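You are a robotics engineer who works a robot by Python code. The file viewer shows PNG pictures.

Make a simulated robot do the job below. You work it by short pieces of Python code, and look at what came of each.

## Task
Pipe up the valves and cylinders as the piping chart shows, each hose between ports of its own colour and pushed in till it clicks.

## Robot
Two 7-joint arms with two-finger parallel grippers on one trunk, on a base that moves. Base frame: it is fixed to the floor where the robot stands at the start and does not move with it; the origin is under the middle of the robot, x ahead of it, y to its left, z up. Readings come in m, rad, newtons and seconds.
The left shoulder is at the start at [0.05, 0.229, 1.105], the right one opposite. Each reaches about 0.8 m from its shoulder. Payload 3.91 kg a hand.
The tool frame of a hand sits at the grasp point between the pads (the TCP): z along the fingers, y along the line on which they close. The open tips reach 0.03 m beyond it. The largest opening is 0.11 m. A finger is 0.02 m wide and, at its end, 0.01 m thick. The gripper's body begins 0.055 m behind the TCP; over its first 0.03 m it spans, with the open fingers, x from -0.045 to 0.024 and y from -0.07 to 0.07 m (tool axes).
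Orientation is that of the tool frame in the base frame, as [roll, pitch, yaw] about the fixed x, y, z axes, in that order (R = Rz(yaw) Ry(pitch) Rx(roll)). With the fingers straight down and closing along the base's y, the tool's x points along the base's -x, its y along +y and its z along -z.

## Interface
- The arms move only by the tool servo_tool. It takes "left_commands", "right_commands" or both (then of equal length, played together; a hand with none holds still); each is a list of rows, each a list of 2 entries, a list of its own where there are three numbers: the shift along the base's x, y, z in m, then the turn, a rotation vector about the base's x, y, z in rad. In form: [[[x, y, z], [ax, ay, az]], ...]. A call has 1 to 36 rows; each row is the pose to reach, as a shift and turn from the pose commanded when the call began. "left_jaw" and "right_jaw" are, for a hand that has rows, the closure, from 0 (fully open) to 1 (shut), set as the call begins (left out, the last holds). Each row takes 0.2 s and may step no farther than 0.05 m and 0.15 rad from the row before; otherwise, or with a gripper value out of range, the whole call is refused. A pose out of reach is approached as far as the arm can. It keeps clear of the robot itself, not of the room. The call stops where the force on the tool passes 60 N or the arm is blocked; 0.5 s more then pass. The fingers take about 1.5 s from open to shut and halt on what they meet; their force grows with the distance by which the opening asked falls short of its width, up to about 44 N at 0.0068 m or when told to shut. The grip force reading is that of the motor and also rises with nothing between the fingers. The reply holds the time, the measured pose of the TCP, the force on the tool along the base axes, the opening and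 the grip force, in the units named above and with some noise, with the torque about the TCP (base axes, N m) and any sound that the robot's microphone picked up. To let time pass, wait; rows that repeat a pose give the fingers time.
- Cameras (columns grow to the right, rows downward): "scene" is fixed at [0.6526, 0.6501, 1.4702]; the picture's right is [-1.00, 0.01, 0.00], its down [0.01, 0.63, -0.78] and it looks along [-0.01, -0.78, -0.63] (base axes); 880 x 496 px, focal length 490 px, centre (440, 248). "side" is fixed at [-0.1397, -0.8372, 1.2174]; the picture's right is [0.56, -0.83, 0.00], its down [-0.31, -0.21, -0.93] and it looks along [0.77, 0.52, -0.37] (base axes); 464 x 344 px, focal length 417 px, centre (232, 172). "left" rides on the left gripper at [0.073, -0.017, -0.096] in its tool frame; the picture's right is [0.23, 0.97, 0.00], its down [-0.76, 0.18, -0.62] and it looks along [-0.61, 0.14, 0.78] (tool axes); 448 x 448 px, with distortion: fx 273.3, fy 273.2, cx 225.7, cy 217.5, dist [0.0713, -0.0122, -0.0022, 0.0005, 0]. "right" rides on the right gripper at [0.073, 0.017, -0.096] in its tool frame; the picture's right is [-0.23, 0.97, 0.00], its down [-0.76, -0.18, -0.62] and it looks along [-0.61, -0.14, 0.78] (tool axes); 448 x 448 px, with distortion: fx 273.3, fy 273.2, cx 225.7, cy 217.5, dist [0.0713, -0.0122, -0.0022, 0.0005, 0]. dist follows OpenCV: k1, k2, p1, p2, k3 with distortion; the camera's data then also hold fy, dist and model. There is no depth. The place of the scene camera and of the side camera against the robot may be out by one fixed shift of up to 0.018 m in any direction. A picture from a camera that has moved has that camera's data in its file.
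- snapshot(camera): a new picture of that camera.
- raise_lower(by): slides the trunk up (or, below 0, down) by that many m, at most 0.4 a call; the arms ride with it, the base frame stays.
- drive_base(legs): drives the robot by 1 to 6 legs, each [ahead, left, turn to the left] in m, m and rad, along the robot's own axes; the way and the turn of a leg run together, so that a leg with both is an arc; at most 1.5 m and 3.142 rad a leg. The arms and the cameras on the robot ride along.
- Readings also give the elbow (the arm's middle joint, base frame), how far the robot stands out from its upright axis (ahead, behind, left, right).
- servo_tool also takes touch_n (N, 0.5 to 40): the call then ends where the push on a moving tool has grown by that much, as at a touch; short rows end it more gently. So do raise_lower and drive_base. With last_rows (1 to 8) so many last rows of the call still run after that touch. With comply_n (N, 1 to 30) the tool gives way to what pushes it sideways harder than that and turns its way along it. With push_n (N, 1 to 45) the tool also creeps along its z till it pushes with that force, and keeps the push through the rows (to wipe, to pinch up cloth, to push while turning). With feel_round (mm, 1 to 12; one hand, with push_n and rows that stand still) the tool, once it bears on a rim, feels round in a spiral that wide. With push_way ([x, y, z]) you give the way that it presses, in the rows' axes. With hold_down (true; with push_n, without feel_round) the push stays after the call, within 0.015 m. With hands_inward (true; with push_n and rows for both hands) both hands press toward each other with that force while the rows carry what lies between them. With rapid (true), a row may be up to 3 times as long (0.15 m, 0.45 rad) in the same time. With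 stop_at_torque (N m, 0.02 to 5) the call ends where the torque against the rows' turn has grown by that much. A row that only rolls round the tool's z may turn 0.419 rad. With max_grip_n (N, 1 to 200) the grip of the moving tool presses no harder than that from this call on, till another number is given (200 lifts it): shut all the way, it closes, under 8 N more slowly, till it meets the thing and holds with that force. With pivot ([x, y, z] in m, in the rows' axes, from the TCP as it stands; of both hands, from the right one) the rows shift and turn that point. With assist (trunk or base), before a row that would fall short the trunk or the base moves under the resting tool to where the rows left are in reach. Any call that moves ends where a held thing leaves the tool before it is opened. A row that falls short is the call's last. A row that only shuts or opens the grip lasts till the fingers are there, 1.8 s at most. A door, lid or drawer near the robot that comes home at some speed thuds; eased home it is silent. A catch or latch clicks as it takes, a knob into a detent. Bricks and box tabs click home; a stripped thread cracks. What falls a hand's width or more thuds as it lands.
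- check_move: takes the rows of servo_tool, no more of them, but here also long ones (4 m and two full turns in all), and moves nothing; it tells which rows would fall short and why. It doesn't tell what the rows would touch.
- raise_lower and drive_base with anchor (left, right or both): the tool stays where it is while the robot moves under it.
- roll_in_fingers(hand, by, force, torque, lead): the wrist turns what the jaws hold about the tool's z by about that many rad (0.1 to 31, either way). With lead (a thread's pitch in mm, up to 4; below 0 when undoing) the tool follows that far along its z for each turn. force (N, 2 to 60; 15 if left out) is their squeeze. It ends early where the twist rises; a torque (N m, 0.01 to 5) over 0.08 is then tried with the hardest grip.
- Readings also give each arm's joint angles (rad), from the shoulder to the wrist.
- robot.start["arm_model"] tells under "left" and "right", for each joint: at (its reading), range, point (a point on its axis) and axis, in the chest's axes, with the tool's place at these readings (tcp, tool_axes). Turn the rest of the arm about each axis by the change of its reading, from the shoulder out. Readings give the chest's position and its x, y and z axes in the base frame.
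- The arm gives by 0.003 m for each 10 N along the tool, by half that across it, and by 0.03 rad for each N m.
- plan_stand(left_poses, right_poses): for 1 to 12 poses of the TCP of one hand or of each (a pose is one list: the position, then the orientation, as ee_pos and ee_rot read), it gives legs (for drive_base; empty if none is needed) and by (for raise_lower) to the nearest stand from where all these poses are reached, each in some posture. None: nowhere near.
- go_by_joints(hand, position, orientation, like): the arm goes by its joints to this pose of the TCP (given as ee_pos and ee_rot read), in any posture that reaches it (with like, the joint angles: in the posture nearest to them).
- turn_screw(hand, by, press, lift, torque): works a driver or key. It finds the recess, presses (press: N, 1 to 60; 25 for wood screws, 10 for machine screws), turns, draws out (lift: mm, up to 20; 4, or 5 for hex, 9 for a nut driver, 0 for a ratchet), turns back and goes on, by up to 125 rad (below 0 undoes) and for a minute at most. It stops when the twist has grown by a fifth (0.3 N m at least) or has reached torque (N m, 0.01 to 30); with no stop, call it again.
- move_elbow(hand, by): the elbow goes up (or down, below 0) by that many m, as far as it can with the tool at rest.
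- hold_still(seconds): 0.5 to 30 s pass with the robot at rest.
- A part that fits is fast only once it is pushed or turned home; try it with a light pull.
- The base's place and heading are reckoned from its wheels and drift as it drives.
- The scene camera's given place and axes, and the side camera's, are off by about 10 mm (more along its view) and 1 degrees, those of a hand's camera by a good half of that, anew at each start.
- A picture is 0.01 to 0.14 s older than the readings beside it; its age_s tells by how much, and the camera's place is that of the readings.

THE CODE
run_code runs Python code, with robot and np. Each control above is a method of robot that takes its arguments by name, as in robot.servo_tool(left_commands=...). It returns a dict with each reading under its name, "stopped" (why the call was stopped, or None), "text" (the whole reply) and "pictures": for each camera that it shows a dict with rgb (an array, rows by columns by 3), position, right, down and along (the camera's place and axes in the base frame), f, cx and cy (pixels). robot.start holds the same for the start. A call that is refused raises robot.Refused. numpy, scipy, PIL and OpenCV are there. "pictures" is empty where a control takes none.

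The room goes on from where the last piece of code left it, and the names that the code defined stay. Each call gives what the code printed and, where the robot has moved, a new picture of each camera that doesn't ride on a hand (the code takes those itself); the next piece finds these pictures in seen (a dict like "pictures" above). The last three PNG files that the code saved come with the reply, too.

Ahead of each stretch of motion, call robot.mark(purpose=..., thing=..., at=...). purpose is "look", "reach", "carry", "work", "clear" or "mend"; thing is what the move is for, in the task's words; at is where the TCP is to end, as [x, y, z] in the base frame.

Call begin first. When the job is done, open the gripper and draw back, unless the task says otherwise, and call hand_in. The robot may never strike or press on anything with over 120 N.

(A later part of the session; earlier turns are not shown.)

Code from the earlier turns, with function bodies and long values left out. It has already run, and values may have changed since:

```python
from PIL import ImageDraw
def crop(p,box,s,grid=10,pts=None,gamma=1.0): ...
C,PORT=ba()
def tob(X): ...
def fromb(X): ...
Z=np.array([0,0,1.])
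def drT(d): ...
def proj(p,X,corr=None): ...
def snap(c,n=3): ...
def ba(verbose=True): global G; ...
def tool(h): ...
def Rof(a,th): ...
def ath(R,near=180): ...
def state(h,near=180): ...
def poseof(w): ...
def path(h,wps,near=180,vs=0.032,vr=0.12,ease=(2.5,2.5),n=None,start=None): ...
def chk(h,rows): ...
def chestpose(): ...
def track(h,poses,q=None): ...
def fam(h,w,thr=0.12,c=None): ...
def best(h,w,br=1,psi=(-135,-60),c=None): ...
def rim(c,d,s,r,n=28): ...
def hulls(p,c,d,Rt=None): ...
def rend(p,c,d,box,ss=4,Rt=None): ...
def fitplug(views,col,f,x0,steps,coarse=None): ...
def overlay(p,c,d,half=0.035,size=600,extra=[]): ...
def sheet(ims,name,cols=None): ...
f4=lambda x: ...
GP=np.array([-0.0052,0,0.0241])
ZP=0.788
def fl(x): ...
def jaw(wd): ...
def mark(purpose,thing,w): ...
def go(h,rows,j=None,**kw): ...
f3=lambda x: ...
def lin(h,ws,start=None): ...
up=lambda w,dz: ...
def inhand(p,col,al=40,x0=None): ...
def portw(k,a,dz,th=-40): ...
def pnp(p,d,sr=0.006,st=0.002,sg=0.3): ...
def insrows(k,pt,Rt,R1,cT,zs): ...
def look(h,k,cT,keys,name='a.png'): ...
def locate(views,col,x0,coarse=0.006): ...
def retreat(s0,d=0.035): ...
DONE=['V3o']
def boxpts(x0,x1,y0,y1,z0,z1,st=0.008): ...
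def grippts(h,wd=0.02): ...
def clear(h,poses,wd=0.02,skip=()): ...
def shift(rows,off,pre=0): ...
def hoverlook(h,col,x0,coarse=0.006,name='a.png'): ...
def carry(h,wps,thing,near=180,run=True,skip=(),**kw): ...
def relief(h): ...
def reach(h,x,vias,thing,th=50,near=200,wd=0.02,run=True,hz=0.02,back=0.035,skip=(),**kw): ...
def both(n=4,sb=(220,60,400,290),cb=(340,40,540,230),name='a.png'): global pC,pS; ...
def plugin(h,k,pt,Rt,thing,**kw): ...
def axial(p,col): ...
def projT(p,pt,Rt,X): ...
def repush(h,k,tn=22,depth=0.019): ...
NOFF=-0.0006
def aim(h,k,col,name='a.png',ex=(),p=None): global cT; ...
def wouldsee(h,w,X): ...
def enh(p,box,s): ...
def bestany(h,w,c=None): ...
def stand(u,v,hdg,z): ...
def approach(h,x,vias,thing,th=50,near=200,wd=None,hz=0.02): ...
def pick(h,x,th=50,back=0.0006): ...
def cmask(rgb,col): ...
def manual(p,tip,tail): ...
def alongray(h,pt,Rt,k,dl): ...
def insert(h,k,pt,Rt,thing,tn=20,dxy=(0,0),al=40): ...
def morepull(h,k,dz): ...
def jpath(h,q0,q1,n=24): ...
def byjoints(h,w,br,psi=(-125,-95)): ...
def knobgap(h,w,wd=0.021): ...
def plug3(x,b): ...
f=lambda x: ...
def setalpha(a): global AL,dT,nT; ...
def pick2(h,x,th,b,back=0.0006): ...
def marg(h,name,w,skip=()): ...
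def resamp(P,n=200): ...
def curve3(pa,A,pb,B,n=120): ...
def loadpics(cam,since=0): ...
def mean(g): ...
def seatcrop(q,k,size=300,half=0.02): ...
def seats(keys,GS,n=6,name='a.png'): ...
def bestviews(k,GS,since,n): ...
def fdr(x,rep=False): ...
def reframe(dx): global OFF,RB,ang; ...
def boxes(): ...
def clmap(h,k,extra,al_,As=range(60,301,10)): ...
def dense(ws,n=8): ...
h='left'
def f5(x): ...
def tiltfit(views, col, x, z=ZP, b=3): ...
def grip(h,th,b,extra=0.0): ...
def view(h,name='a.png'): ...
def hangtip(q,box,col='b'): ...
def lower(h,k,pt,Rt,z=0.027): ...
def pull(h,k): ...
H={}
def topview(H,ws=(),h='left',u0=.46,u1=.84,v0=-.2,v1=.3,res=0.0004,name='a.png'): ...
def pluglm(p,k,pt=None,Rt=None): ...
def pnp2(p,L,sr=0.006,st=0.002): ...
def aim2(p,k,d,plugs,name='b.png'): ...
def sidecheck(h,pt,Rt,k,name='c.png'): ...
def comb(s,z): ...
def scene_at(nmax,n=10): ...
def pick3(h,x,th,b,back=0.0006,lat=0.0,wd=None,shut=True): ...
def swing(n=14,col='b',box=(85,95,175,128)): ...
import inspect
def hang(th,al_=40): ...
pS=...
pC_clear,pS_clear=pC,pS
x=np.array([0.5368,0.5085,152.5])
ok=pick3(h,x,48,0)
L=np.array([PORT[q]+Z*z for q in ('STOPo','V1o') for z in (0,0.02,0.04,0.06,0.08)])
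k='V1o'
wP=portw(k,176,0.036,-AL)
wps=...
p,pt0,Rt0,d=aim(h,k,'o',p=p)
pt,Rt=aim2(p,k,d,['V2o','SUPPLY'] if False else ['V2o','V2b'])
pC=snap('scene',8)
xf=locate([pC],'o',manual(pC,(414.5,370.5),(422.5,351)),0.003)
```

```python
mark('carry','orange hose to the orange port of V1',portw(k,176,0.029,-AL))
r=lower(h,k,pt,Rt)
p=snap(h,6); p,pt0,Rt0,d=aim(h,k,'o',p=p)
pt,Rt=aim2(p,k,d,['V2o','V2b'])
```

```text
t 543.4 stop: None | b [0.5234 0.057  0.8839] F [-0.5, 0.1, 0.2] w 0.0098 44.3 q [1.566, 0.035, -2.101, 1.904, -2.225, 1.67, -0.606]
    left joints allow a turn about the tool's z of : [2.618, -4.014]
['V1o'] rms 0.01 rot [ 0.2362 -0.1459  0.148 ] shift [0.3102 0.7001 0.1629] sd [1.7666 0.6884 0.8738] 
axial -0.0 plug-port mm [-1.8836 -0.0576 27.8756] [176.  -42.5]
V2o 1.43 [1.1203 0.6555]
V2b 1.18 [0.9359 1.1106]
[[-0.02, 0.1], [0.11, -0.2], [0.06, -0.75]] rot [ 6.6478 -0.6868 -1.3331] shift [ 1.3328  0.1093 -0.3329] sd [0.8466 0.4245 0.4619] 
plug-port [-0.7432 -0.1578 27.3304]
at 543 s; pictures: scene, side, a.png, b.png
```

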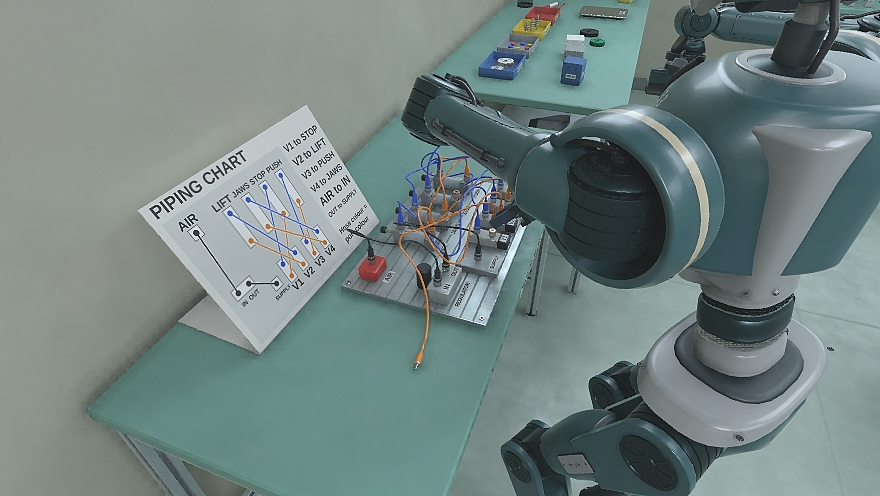

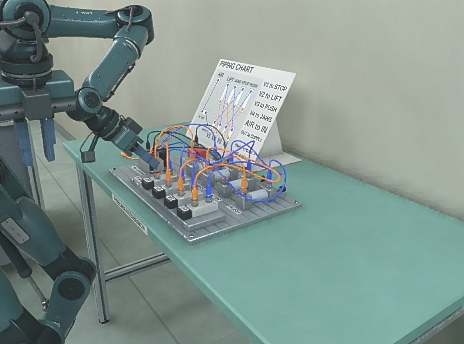

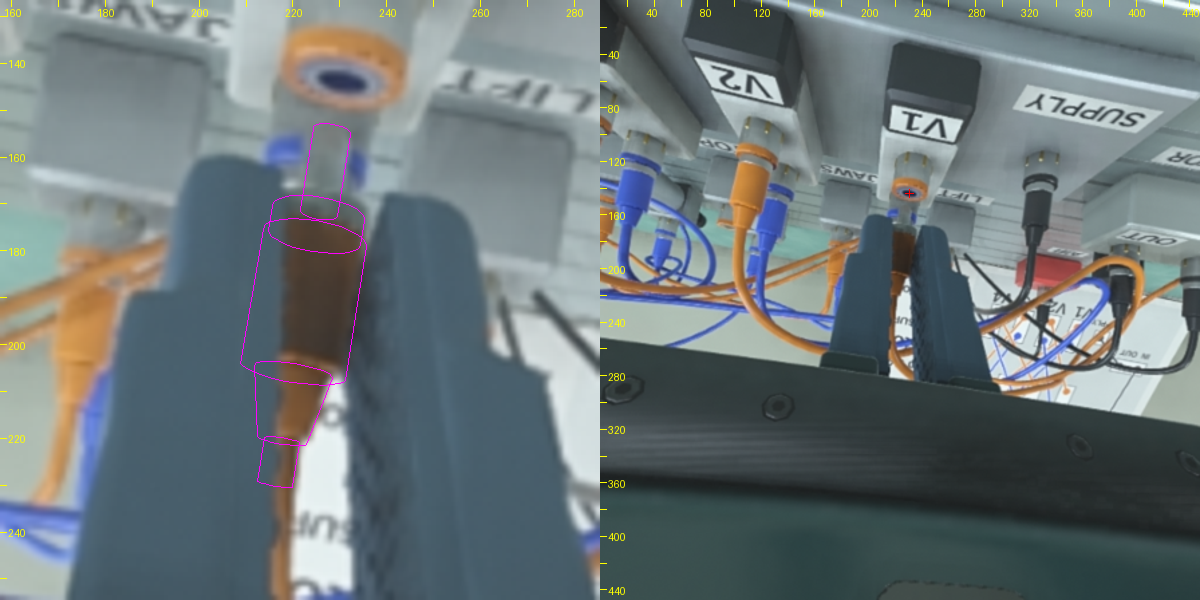

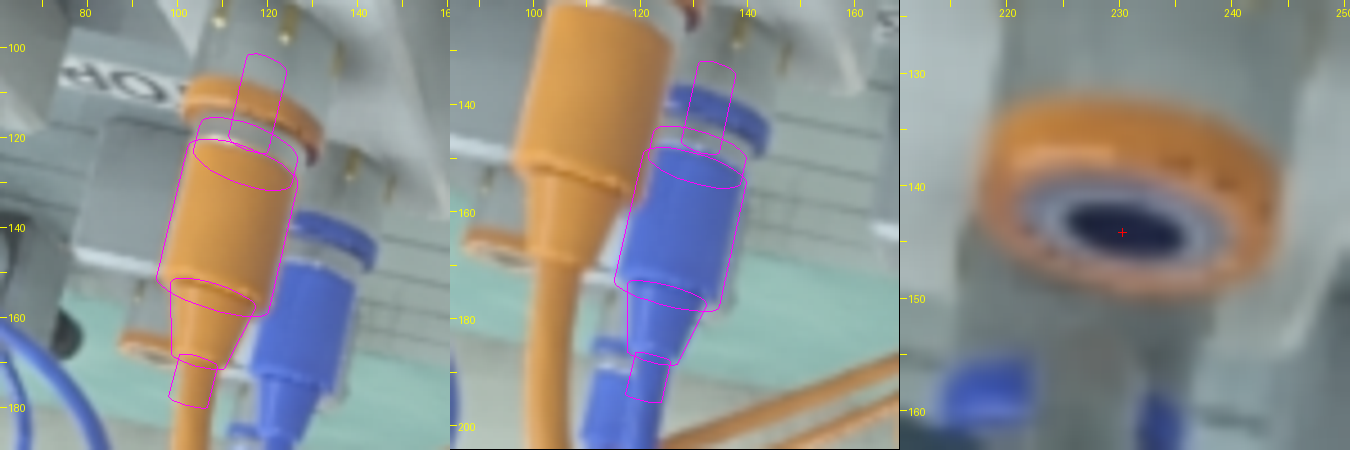

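```python
ok=plugin(h,k,pt,Rt,'orange hose into the orange port of V1',al=AL,dxy=(-0.0003,0)); print(ok,DONE)
p=view(h)
```

```text
t 546.3 stop: stopped in row 12 (left hand): the force on the tool changed by as much as was asked; the commanded pose now lies on the row's line, as far along as the tool got | b [0.5251 0.0569 0.8693] F [1.7, 0.0, 3.3] w 0.0102 43.3 q [1.536, 0.021, -2.129, 1.871, -2.246, 1.655, -0.595]
    left joints allow a turn about the tool's z of : [2.618, -4.014]
    heard : snap
    stopped in row 12 (left hand) : the force on the tool changed by as much as was asked; the commanded pose now lies on the row's line, as far along as the tool got
height over port about 11.8 F [1.5722 0.6466 3.3   ]
t 547.2 stop: None | b [0.5255 0.0572 0.8696] F [-0.5, -1.0, -6.3] w 0.0102 44.2 q [1.541, 0.033, -2.126, 1.881, -2.248, 1.641, -0.604]
    left_mean force : [-0.25, -0.3, -5.19]
    right_mean force : [-0.39, -0.13, 0.07]
    left joints allow a turn about the tool's z of : [2.618, -4.014]
HOLDS [-0.25, -0.3, -5.19] rose 0.3
True ['V3o', 'PUSHo', 'PUSHb', 'V3b', 'AIR', 'IN', 'SUPPLY', 'OUT', 'V4b', 'JAWSb', 'JAWSo', 'V4o', 'V1b', 'STOPb', 'LIFTb', 'V2b', 'LIFTo', 'V2o', 'V1o']
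at 547 s; pictures: scene, side, a.png
```

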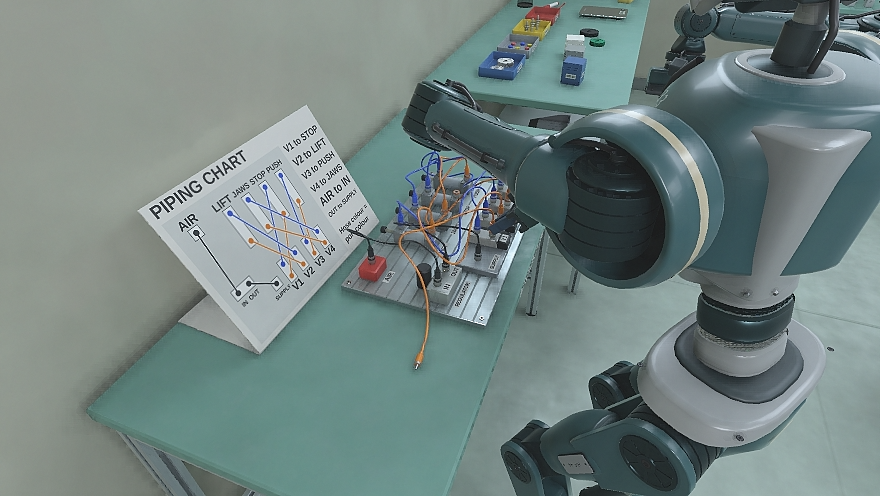

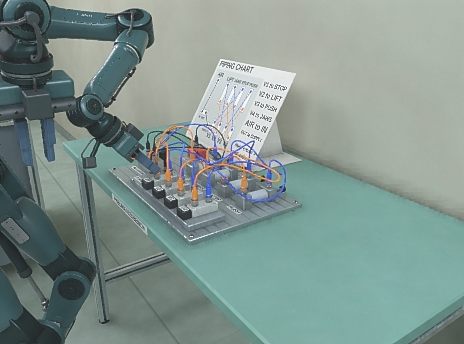

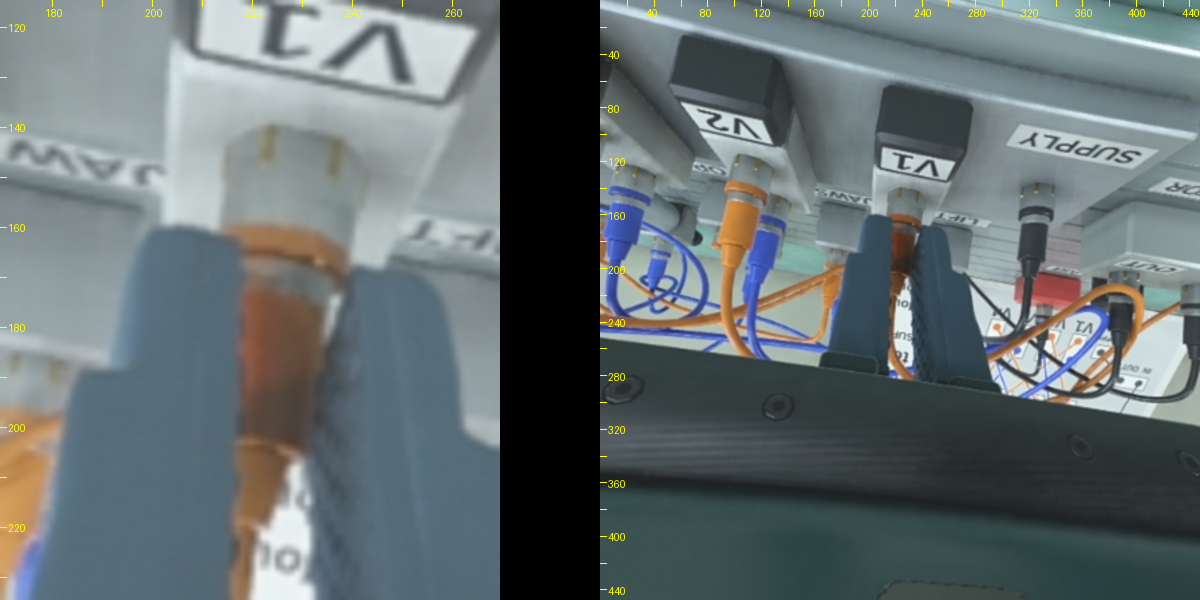

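```python
pC=snap('scene',12); pS=snap('side',12)
xf=locate([pC],'o',xf,0.003)
sheet([crop(pC,(385,195,505,380),5.4,gamma=.8),crop(pS,(110,115,210,185),10,grid=5,gamma=.8)],'a.png')
def ov(pic,box,s,Hs):
    im=crop(pic,box,s,gamma=.8); dr=ImageDraw.Draw(im)
    for k_,X in Hs.items():
        if len(X)<2: continue
        uv=proj(pic,fromb(X)); dr.line([tuple((q-box[:2]+.5)*s) for q in uv],fill={'o':(255,0,0),'b':(0,255,255),'k':(0,255,0)}[k_[0]])
    return im
sheet([ov(pC_clear,(395,125,535,245),7,H),ov(pS_clear,(160,120,290,220),7.5,H)],'b.png')
```

```text
plug [ 0.5784  0.3778 96.7894] 0.73
at 547 s; pictures: a.png, b.png
```

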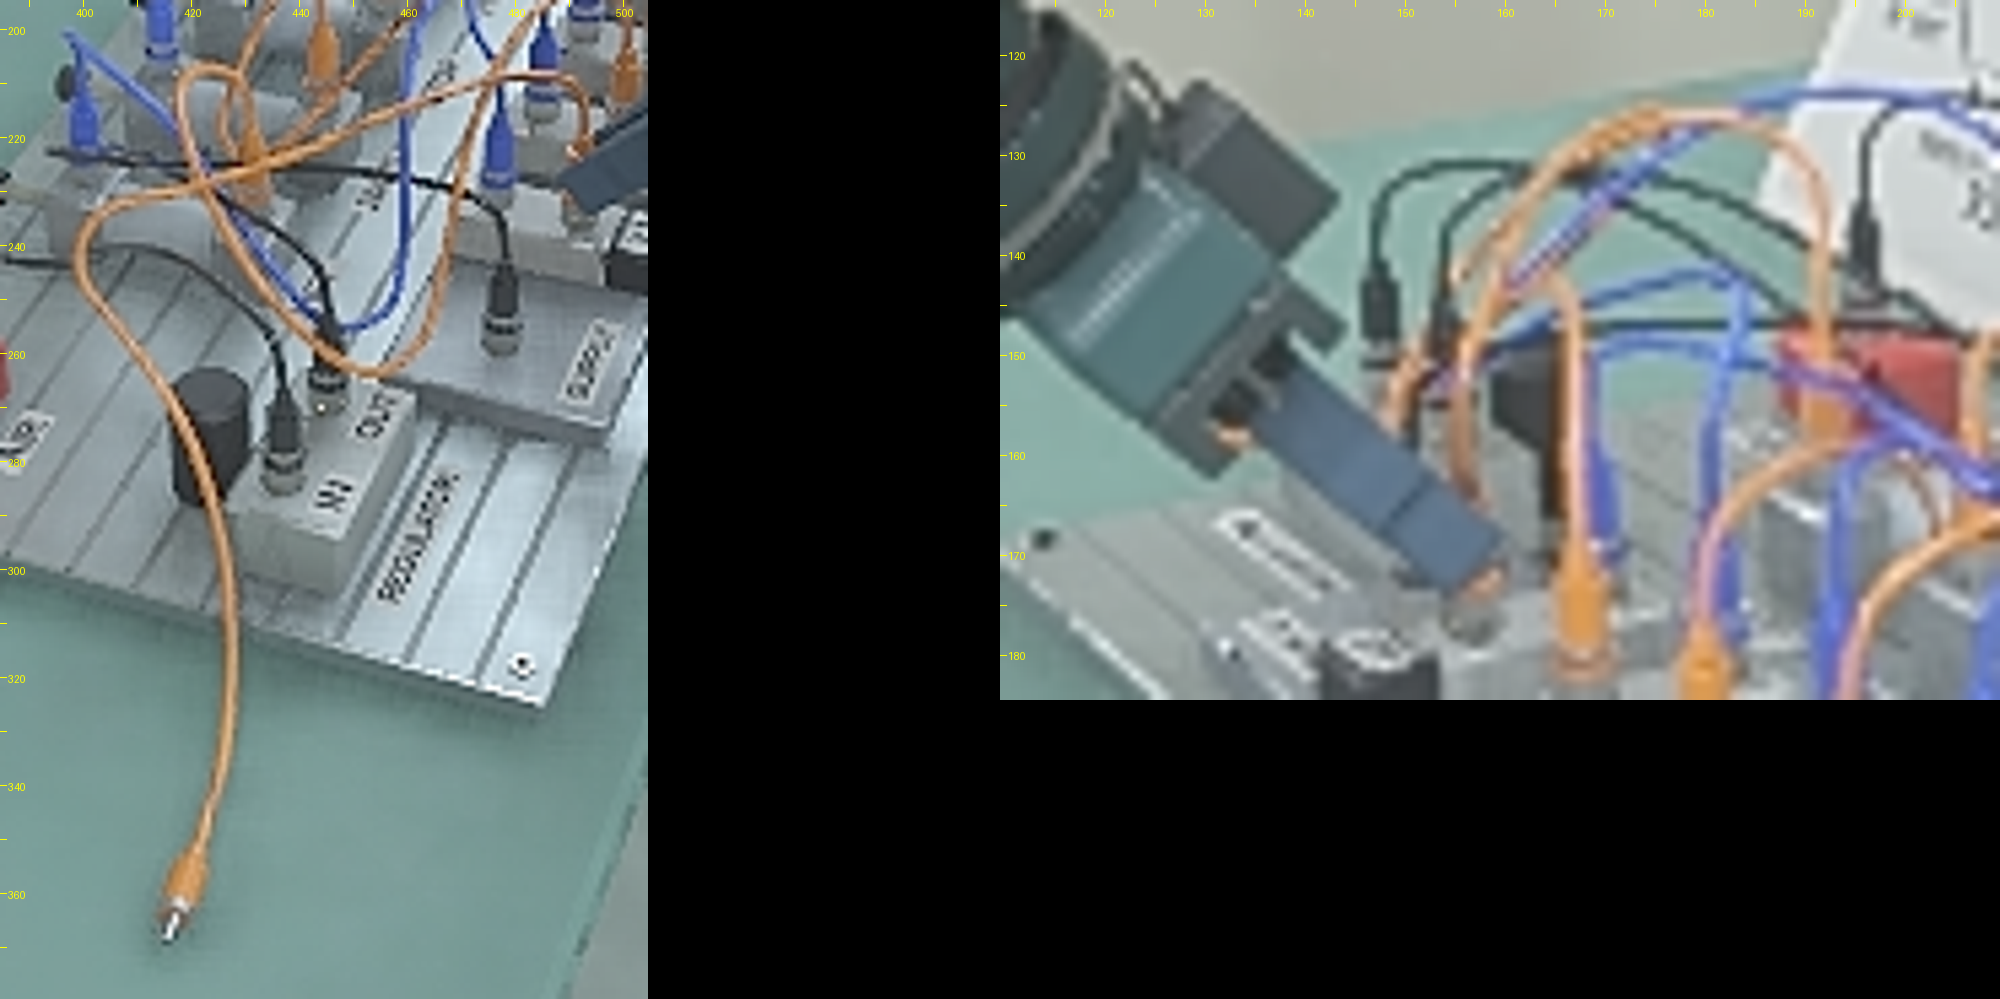

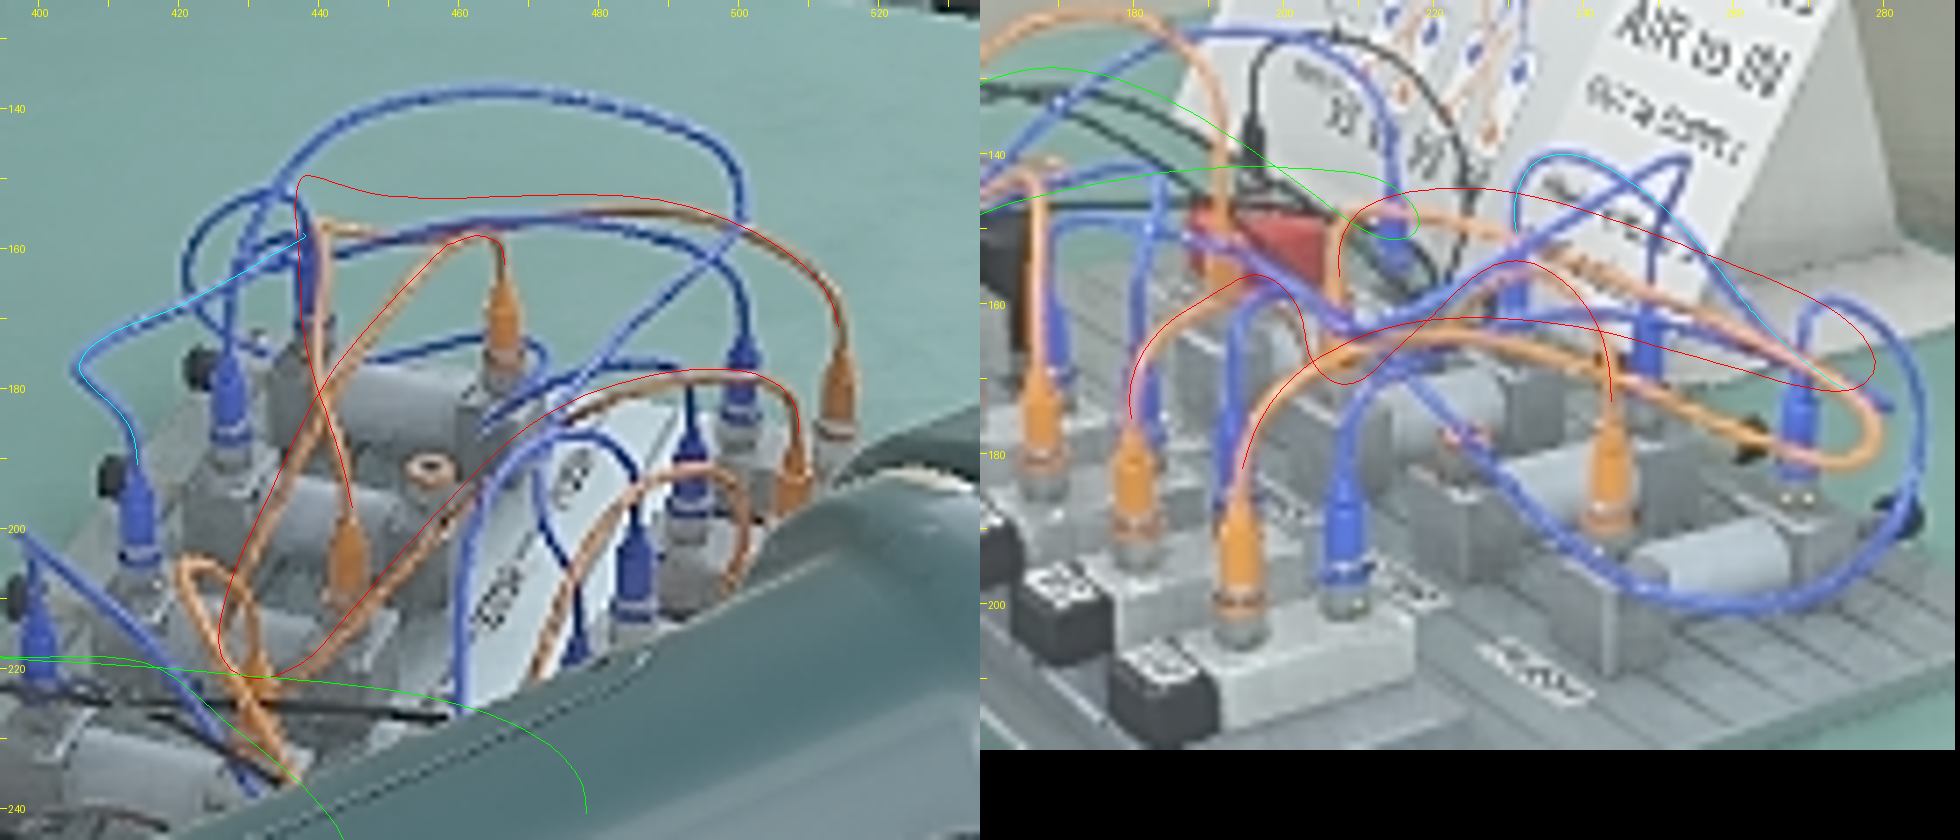

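```python
sc_=lambda L:np.array([(395+a/7.5-.5,125+b/7.5-.5) for a,b in L]); sd_=lambda L:np.array([(150+(a-1050)/7.5-.5,110+b/7.5-.5) for a,b in L])
H['bV1']=curve3(pC_clear,sc_([(619,680),(612,625),(590,575),(575,520),(578,480),(600,440),(660,370),(730,305),(780,265),(795,210),(770,160),(680,115),(540,95),(400,115),(310,180),(265,250),(247,320),(245,380)]),
   pS_clear,sd_([(1197,385),(1200,320),(1225,295),(1300,297),(1380,322),(1450,370),(1500,402),(1560,385),(1650,330),(1750,270),(1810,235),(1832,238),(1810,280),(1797,340),(1795,400)]),n=160)
H['bV3']=curve3(pC_clear,sc_([(740,440),(735,400),(700,390),(640,392),(570,415),(515,460),(560,430),(585,385),(560,365),(520,362),(400,385)]),
   pS_clear,sd_([(1375,480),(1385,395),(1420,368),(1490,400),(1560,460),(1650,545),(1750,640),(1870,685),(1950,678)]))
Hs={k_:v for k_,v in H.items() if len(v)>2}
topview(Hs,[portw('STOPo',a,0.012,-40) for a in (165,)],u0=.48,u1=.82,v0=-.24,v1=.16,res=0.00035)
clmap(h,'STOPo',[],40,range(60,261,10)); clmap(h,'STOPo',[],34,range(60,261,10))
```

```text
len 0.479 rms mm 0.7
len 0.31 rms mm 1.1
STOPo [] 40 60:1/0.6 70:8/0.8 80:-1/0.9 90:-2/0.9 100:16/0.9 110:6/0.9 120:1/0.8 130:-3/0.8 140:3/0.7 150:6/0.6 160:9/0.6 170:16/0.5 180:15/0.4 190:11/0.3 200:4/0.2
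STOPo [] 34 60:12/0.6 70:15/0.8 80:11/0.8 90:11/0.8 100:17/0.8 110:15/0.8 120:10/0.8 130:9/0.7 140:12/0.7 150:17/0.6 160:17/0.6 170:17/0.5 180:17/0.4 190:17/0.3 200:14/0.2
at 547 s; pictures: a.png
```

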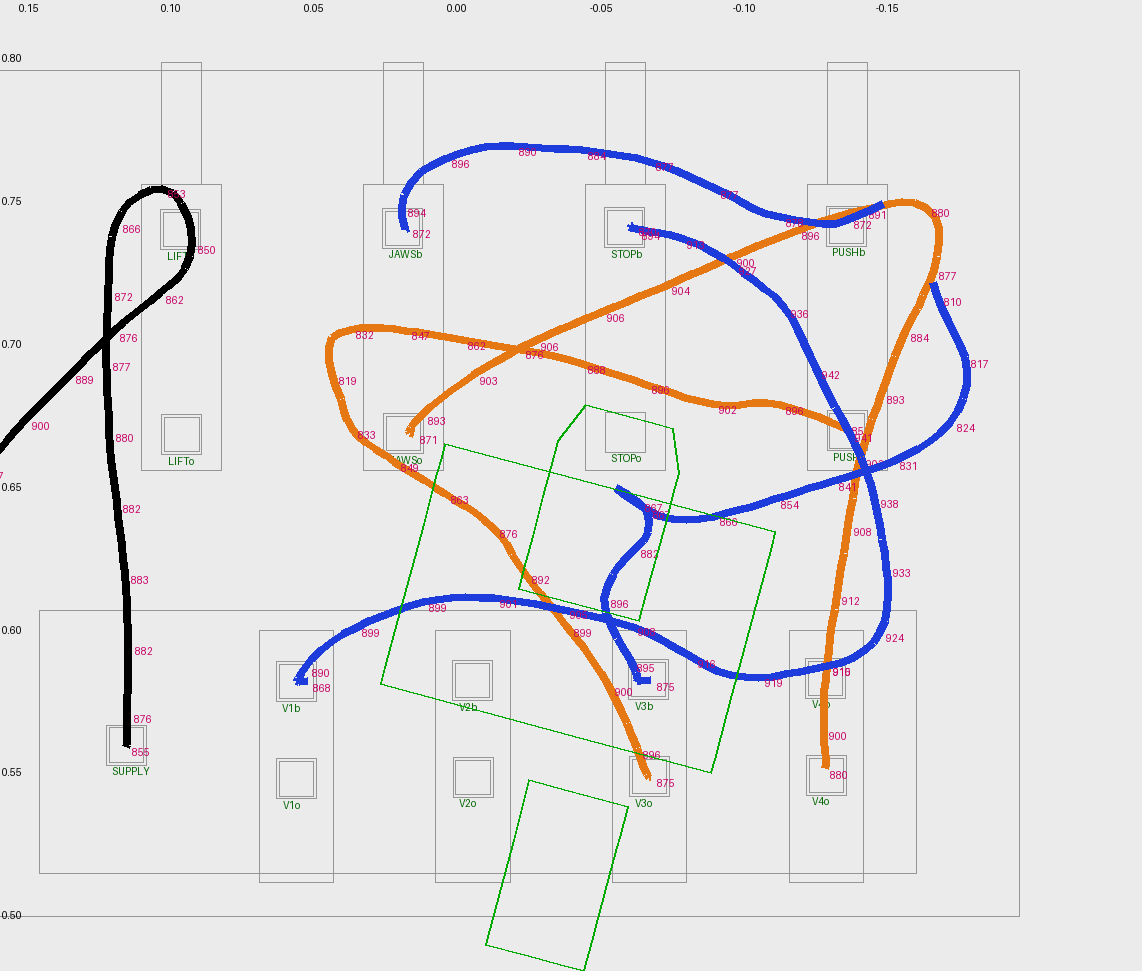

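```python
for a in (90,96,104,112):
    o=[]
    for th in (48,46,44,42,40):
        w=np.r_[xf[:2],ZP,a,th]; cl=clear(h,[poseof(w)],0.02); o.append((th,round(float(best(h,w,1)[0]),2),min(cl.values())[:2]))
    print(a,o)
x=np.r_[xf[:2],98.]
vias=[[0.525,0.11,0.98,165,-22],[0.555,0.30,0.985,122,14]]
reach(h,x,vias,'x',th=44,near=176,run=False)
s0=state(h,176); wH=np.r_[x[:2],ZP+0.02,x[2],44]
rows,poses=path(h,[retreat(s0,0.035)]+vias+[up(wH,0.035)-[0,0,0,0,6],wH,up(wH,-0.021)],near=176); print(chk(h,rows))
for (e,m,q,el),(p_,R_) in zip(track(h,poses),poses): print(round(e,4),round(m,2),np.round(q,2),np.round(tob(p_+R_@GP),3),np.round(el,2))
```

```text
90 [(48, 0.17, (0.8, 'INplug')), (46, 0.17, (4.8, 'INplug')), (44, 0.17, (10.2, 'INplug')), (42, 0.16, (15.7, 'INplug')), (40, 0.16, (21.3, 'INplug'))]
96 [(48, 0.18, (2.1, 'INplug')), (46, 0.19, (5.8, 'INplug')), (44, 0.19, (11.1, 'INplug')), (42, 0.19, (16.6, 'INplug')), (40, 0.19, (22.1, 'INplug'))]
104 [(48, 0.21, (0.7, 'INplug')), (46, 0.21, (4.8, 'INplug')), (44, 0.22, (10.2, 'INplug')), (42, 0.22, (15.7, 'INplug')), (40, 0.22, (21.3, 'INplug'))]
112 [(48, 0.24, (0.1, 'INplug')), (46, 0.25, (4.2, 'INplug')), (44, 0.25, (9.1, 'INplug')), (42, 0.26, (14.2, 'INplug')), (40, 0.26, (18.8, 'INplug'))]
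25 every row is in reach 
path {'body': (21.5, 'INplug', 20), 'cam': (130.8, 'INplug', 20), 'wrist': (25.2, 'INplug', 20), 'fing': (36.2, 'V1oplug', 0)} 
pick {'body': (20.0, 'INplug', 0), 'cam': (116.9, 'INplug', 0), 'wrist': (11.4, 'INplug', 0), 'fing': (64.5, 'reg', 0)}
every row is in reach
0.0 0.36 [ 1.56  0.01 -2.13  1.89 -2.22  1.64 -0.58] [0.538 0.056 0.859] [0.59 0.23 1.17]
0.0 0.34 [ 1.6  -0.02 -2.11  1.93 -2.16  1.67 -0.55] [0.524 0.057 0.875] [0.59 0.22 1.18]
0.0 0.36 [ 1.69  0.02 -2.07  2.01 -2.09  1.65 -0.57] [0.523 0.063 0.904] [0.59 0.23 1.21]
0.0 0.41 [ 1.77  0.11 -2.02  2.1  -2.01  1.59 -0.64] [0.523 0.073 0.931] [0.6  0.26 1.24]
0.0 0.34 [ 1.85  0.22 -1.96  2.17 -1.91  1.53 -0.75] [0.524 0.086 0.957] [0.62 0.29 1.26]
0.0 0.29 [ 1.89  0.34 -1.91  2.23 -1.82  1.47 -0.89] [0.525 0.101 0.976] [0.63 0.33 1.27]
0.0 0.24 [ 1.9   0.46 -1.89  2.27 -1.75  1.42 -1.04] [0.526 0.12  0.981] [0.64 0.36 1.27]
0.0 0.2 [ 1.9   0.58 -1.87  2.31 -1.69  1.39 -1.2 ] [0.528 0.141 0.982] [0.64 0.4  1.26]
0.0 0.17 [ 1.89  0.7  -1.86  2.34 -1.63  1.38 -1.39] [0.531 0.164 0.983] [0.64 0.44 1.26]
0.0 0.16 [ 1.88  0.81 -1.84  2.36 -1.57  1.39 -1.58] [0.534 0.188 0.983] [0.64 0.47 1.25]
0.0 0.15 [ 1.87  0.91 -1.83  2.36 -1.5   1.42 -1.77] [0.538 0.212 0.984] [0.64 0.5  1.24]
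0.0 0.15 [ 1.85  0.99 -1.81  2.36 -1.44  1.47 -1.95] [0.542 0.235 0.984] [0.63 0.52 1.23]
0.0 0.16 [ 1.84  1.06 -1.8   2.35 -1.4   1.53 -2.11] [0.546 0.258 0.985] [0.62 0.54 1.22]
0.0 0.18 [ 1.83  1.1  -1.8   2.33 -1.36  1.6  -2.26] [0.551 0.279 0.985] [0.62 0.55 1.22]
0.0 0.2 [ 1.81  1.13 -1.8   2.31 -1.34  1.67 -2.39] [0.555 0.299 0.985] [0.61 0.56 1.21]
0.0 0.23 [ 1.79  1.14 -1.81  2.29 -1.34  1.73 -2.5 ] [0.559 0.316 0.978] [0.61 0.56 1.21]
0.0 0.24 [ 1.74  1.14 -1.85  2.27 -1.4   1.76 -2.61] [0.564 0.333 0.959] [0.61 0.56 1.2 ]
0.0 0.24 [ 1.68  1.13 -1.9   2.25 -1.49  1.77 -2.7 ] [0.569 0.349 0.933] [0.62 0.56 1.19]
0.0 0.23 [ 1.62  1.1  -1.96  2.21 -1.58  1.76 -2.77] [0.573 0.362 0.906] [0.62 0.55 1.18]
0.0 0.19 [ 1.55  1.06 -2.01  2.16 -1.65  1.75 -2.81] [0.576 0.372 0.877] [0.63 0.54 1.17]
0.0 0.18 [ 1.49  0.98 -2.06  2.09 -1.7   1.74 -2.82] [0.578 0.378 0.847] [0.63 0.52 1.16]
0.0 0.19 [ 1.41  0.87 -2.1   1.96 -1.7   1.74 -2.81] [0.578 0.378 0.818] [0.64 0.49 1.14]
0.0 0.18 [ 1.36  0.83 -2.11  1.9  -1.71  1.71 -2.82] [0.578 0.378 0.797] [0.64 0.48 1.13]
0.0 0.18 [ 1.34  0.82 -2.11  1.87 -1.73  1.69 -2.82] [0.578 0.378 0.787] [0.64 0.47 1.12]
at 547 s; pictures: scene, side
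```

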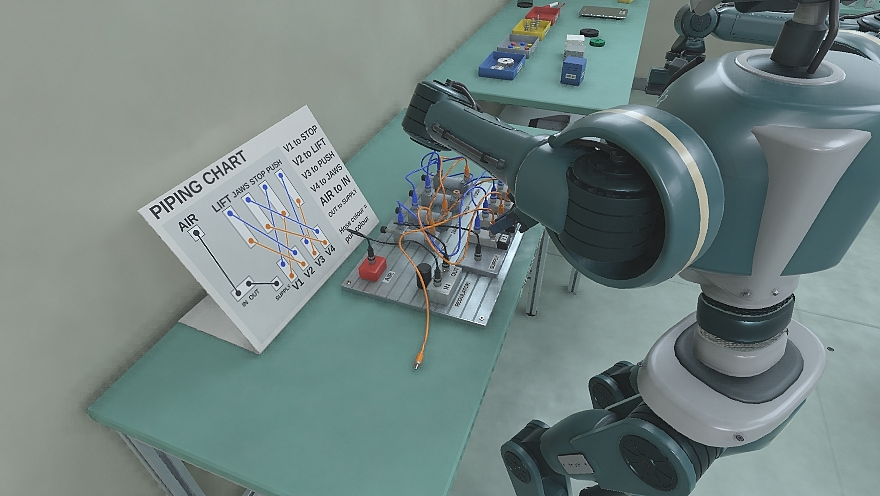

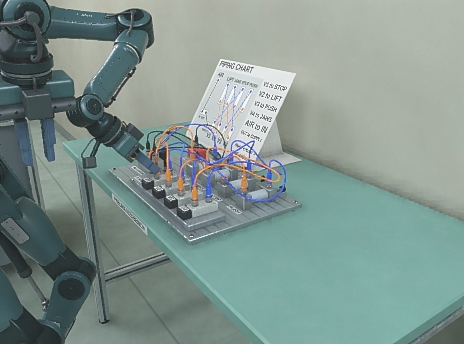

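```python
x[2]=97
ok=reach(h,x,vias,'free end of the orange hose V1 to STOP',th=44,near=176)
if ok:
    p,x=hoverlook(h,'o',x); pC=snap('scene',8); pS=snap('side',8)
    tiltfit([p,pC],'o',x)
    sheet([crop(pC,(375,260,475,380),7,gamma=.8),crop(pS,(100,100,190,180),10,grid=5,gamma=.8)],'b.png')
```

```text
25 every row is in reach 
path {'body': (21.8, 'INplug', 20), 'cam': (130.8, 'INplug', 20), 'wrist': (25.4, 'INplug', 20), 'fing': (36.3, 'V1oplug', 0)} 
pick {'body': (20.4, 'INplug', 0), 'cam': (116.9, 'INplug', 0), 'wrist': (11.4, 'INplug', 0), 'fing': (65.0, 'reg', 0)}
t 552.7 stop: None | b [0.5771 0.3639 0.8302] F [-0.2, 0.5, 0.9] w 0.0198 0.1 q [1.389, 0.852, -2.094, 1.953, -1.716, 1.742, -2.81]
    left joints allow a turn about the tool's z of : [0.175, -5.76]
plug [ 0.5795  0.3781 97.6846] 1.02
hand [ 0.5773  0.3786  0.8108 96.7859 43.7507]
-4 [(array([ 0.5794,  0.3781, 98.2154]), 1.008), (array([ 0.5782,  0.379 , 97.6558]), 0.683)]
0 [(array([ 0.5794,  0.3781, 97.6726]), 1.018), (array([ 0.5784,  0.3784, 97.2842]), 0.702)]
4 [(array([ 0.5794,  0.3779, 97.0734]), 1.016), (array([ 0.5782,  0.3785, 96.6984]), 0.715)]
8 [(array([ 0.5794,  0.3776, 96.6511]), 1.011), (array([ 0.578 ,  0.3783, 95.9558]), 0.723)]
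12 [(array([ 0.5793,  0.3774, 96.0764]), 1.003), (array([ 0.5778,  0.3785, 95.4191]), 0.729)]
16 [(array([ 0.5793,  0.3772, 95.548 ]), 0.993), (array([ 0.5777,  0.3784, 94.5278]), 0.732)]
at 553 s; pictures: scene, side, a.png, b.png
```

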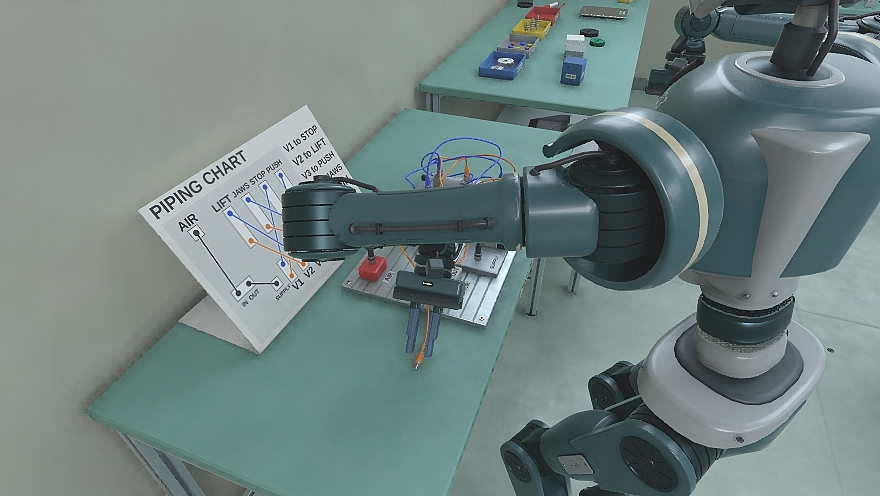

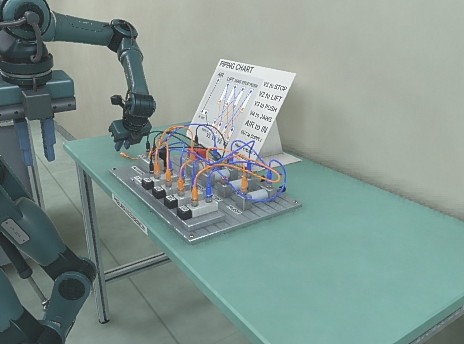

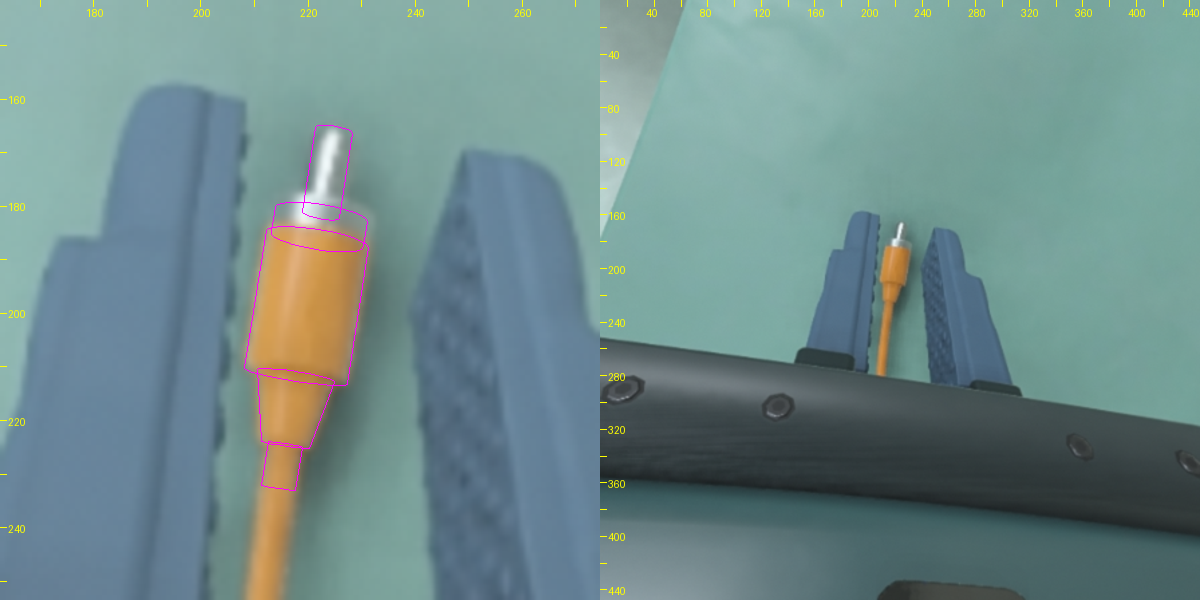

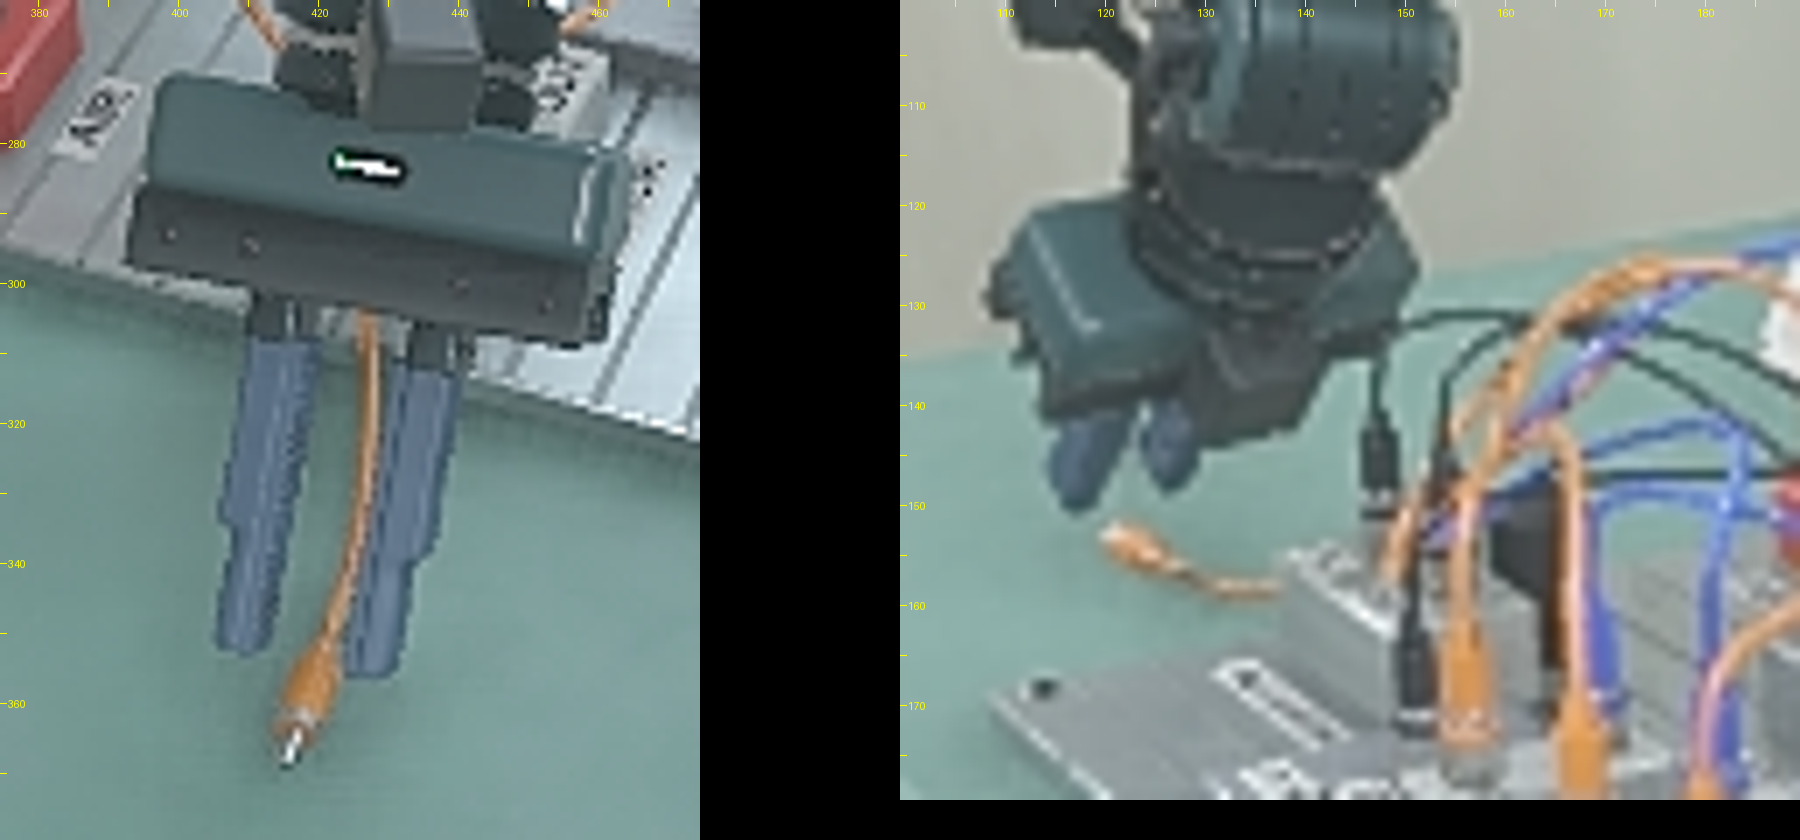

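```python
for al_ in (42,44,46): clmap(h,'STOPo',[],al_,range(156,196,3))
for th in (44,45,46,47): print(th,clear(h,[poseof(np.r_[x[:2],ZP,97.5,th])],0.02))
for al_ in (44,):
    for a in (159,165,171,177,183):
        print(a,clear(h,[poseof(portw('STOPo',a,0.009,-al_))],0.02,('STOPo',)))
```

```text
STOPo [] 42 156:4/0.6 159:6/0.6 162:8/0.5 165:13/0.5 168:14/0.5 171:13/0.5 174:13/0.4 177:12/0.4 180:12/0.4 183:12/0.3 186:12/0.3 189:11/0.3 192:6/0.3 195:4/0.2
STOPo [] 44 156:0/0.6 159:3/0.6 162:6/0.5 165:13/0.5 168:12/0.5 171:11/0.5 174:10/0.4 177:10/0.4 180:9/0.4 183:9/0.3 186:9/0.3 189:10/0.3 192:3/0.2 195:0/0.2
STOPo [] 46 156:0/0.6 159:0/0.6 162:5/0.5 165:10/0.5 168:9/0.5 171:8/0.5 174:8/0.4 177:7/0.4 180:7/0.4 183:6/0.3 186:6/0.3 189:8/0.3 192:2/0.2 195:-0/0.2
44 {'body': (20.2, 'INplug', 0), 'cam': (117.1, 'INplug', 0), 'wrist': (11.5, 'INplug', 0), 'fing': (64.9, 'reg', 0)}
45 {'body': (18.5, 'reg', 0), 'cam': (114.3, 'INplug', 0), 'wrist': (9.0, 'INplug', 0), 'fing': (63.7, 'reg', 0)}
46 {'body': (16.4, 'reg', 0), 'cam': (111.6, 'INplug', 0), 'wrist': (6.6, 'INplug', 0), 'fing': (62.7, 'reg', 0)}
47 {'body': (14.3, 'reg', 0), 'cam': (108.9, 'INplug', 0), 'wrist': (4.4, 'INplug', 0), 'fing': (61.6, 'reg', 0)}
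159 {'body': (15.7, 'V3bplug', 0), 'cam': (2.7, 'V2oplug', 0), 'wrist': (42.6, 'V2oplug', 0), 'fing': (7.6, 'STOP', 0)}
165 {'body': (15.7, 'V3bplug', 0), 'cam': (12.6, 'V3oplug', 0), 'wrist': (42.6, 'V2oplug', 0), 'fing': (7.6, 'STOP', 0)}
171 {'body': (15.8, 'V3bplug', 0), 'cam': (11.0, 'V3oplug', 0), 'wrist': (42.6, 'V2oplug', 0), 'fing': (7.6, 'STOP', 0)}
177 {'body': (16.2, 'V3bplug', 0), 'cam': (9.7, 'V3oplug', 0), 'wrist': (42.6, 'V2oplug', 0), 'fing': (7.6, 'STOP', 0)}
183 {'body': (15.7, 'V2bplug', 0), 'cam': (8.8, 'V3oplug', 0), 'wrist': (42.6, 'V3oplug', 0), 'fing': (7.6, 'STOP', 0)}
at 553 s; pictures: none, as the robot has not moved
```

```python
x=np.array([0.5794,0.3780,97.5])
robot.mark(purpose='reach',thing='free end of the orange hose V1 to STOP',at=fl(poseof(np.r_[x[:2],ZP,x[2],45])[0]))
ok=pick3(h,x,45,1,shut=False); print(ok)
p=snap(h,3); x2=locate([p],'o',x,0.003); s=state(h,97); print(s, (x2[:2]-s[:2])*1000)
if ok and np.linalg.norm(x2[:2]-s[:2])<0.0028 and abs(x2[2]-s[3])<6:
    print(grip(h,45,1),AL)
p=view(h)
```

```text
t 554.8 stop: stopped in row 8 (left hand): the force on the tool changed by as much as was asked; the commanded pose now lies on the row's line, as far along as the tool got | b [0.582  0.363  0.8088] F [0.3, -0.1, 1.3] w 0.0197 0.0 q [1.34, 0.805, -2.101, 1.859, -1.717, 1.717, -2.831]
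    left joints allow a turn about the tool's z of : [0.175, -5.934]
    stopped in row 8 (left hand) : the force on the tool changed by as much as was asked; the commanded pose now lies on the row's line, as far along as the tool got
at [ 0.5813  0.3766  0.7894 97.5675 45.2307]
True
plug [ 0.5795  0.378  97.358 ] 1.02
[ 0.5813  0.3766  0.7894 97.5675 45.2307] [-1.8824  1.4913]
rise 0.0005330045294307442
t 555.8 stop: None | b [0.5803 0.3636 0.8082] F [0.0, -0.9, -0.4] w 0.0106 44.5 q [1.34, 0.808, -2.101, 1.862, -1.719, 1.717, -2.829]
    left_mean force : [0.1, 0.41, 0.44]
    right_mean force : [0.12, 0.04, -0.04]
    left joints allow a turn about the tool's z of : [0.175, -5.76]
True 44
at 556 s; pictures: scene, side, a.png
```

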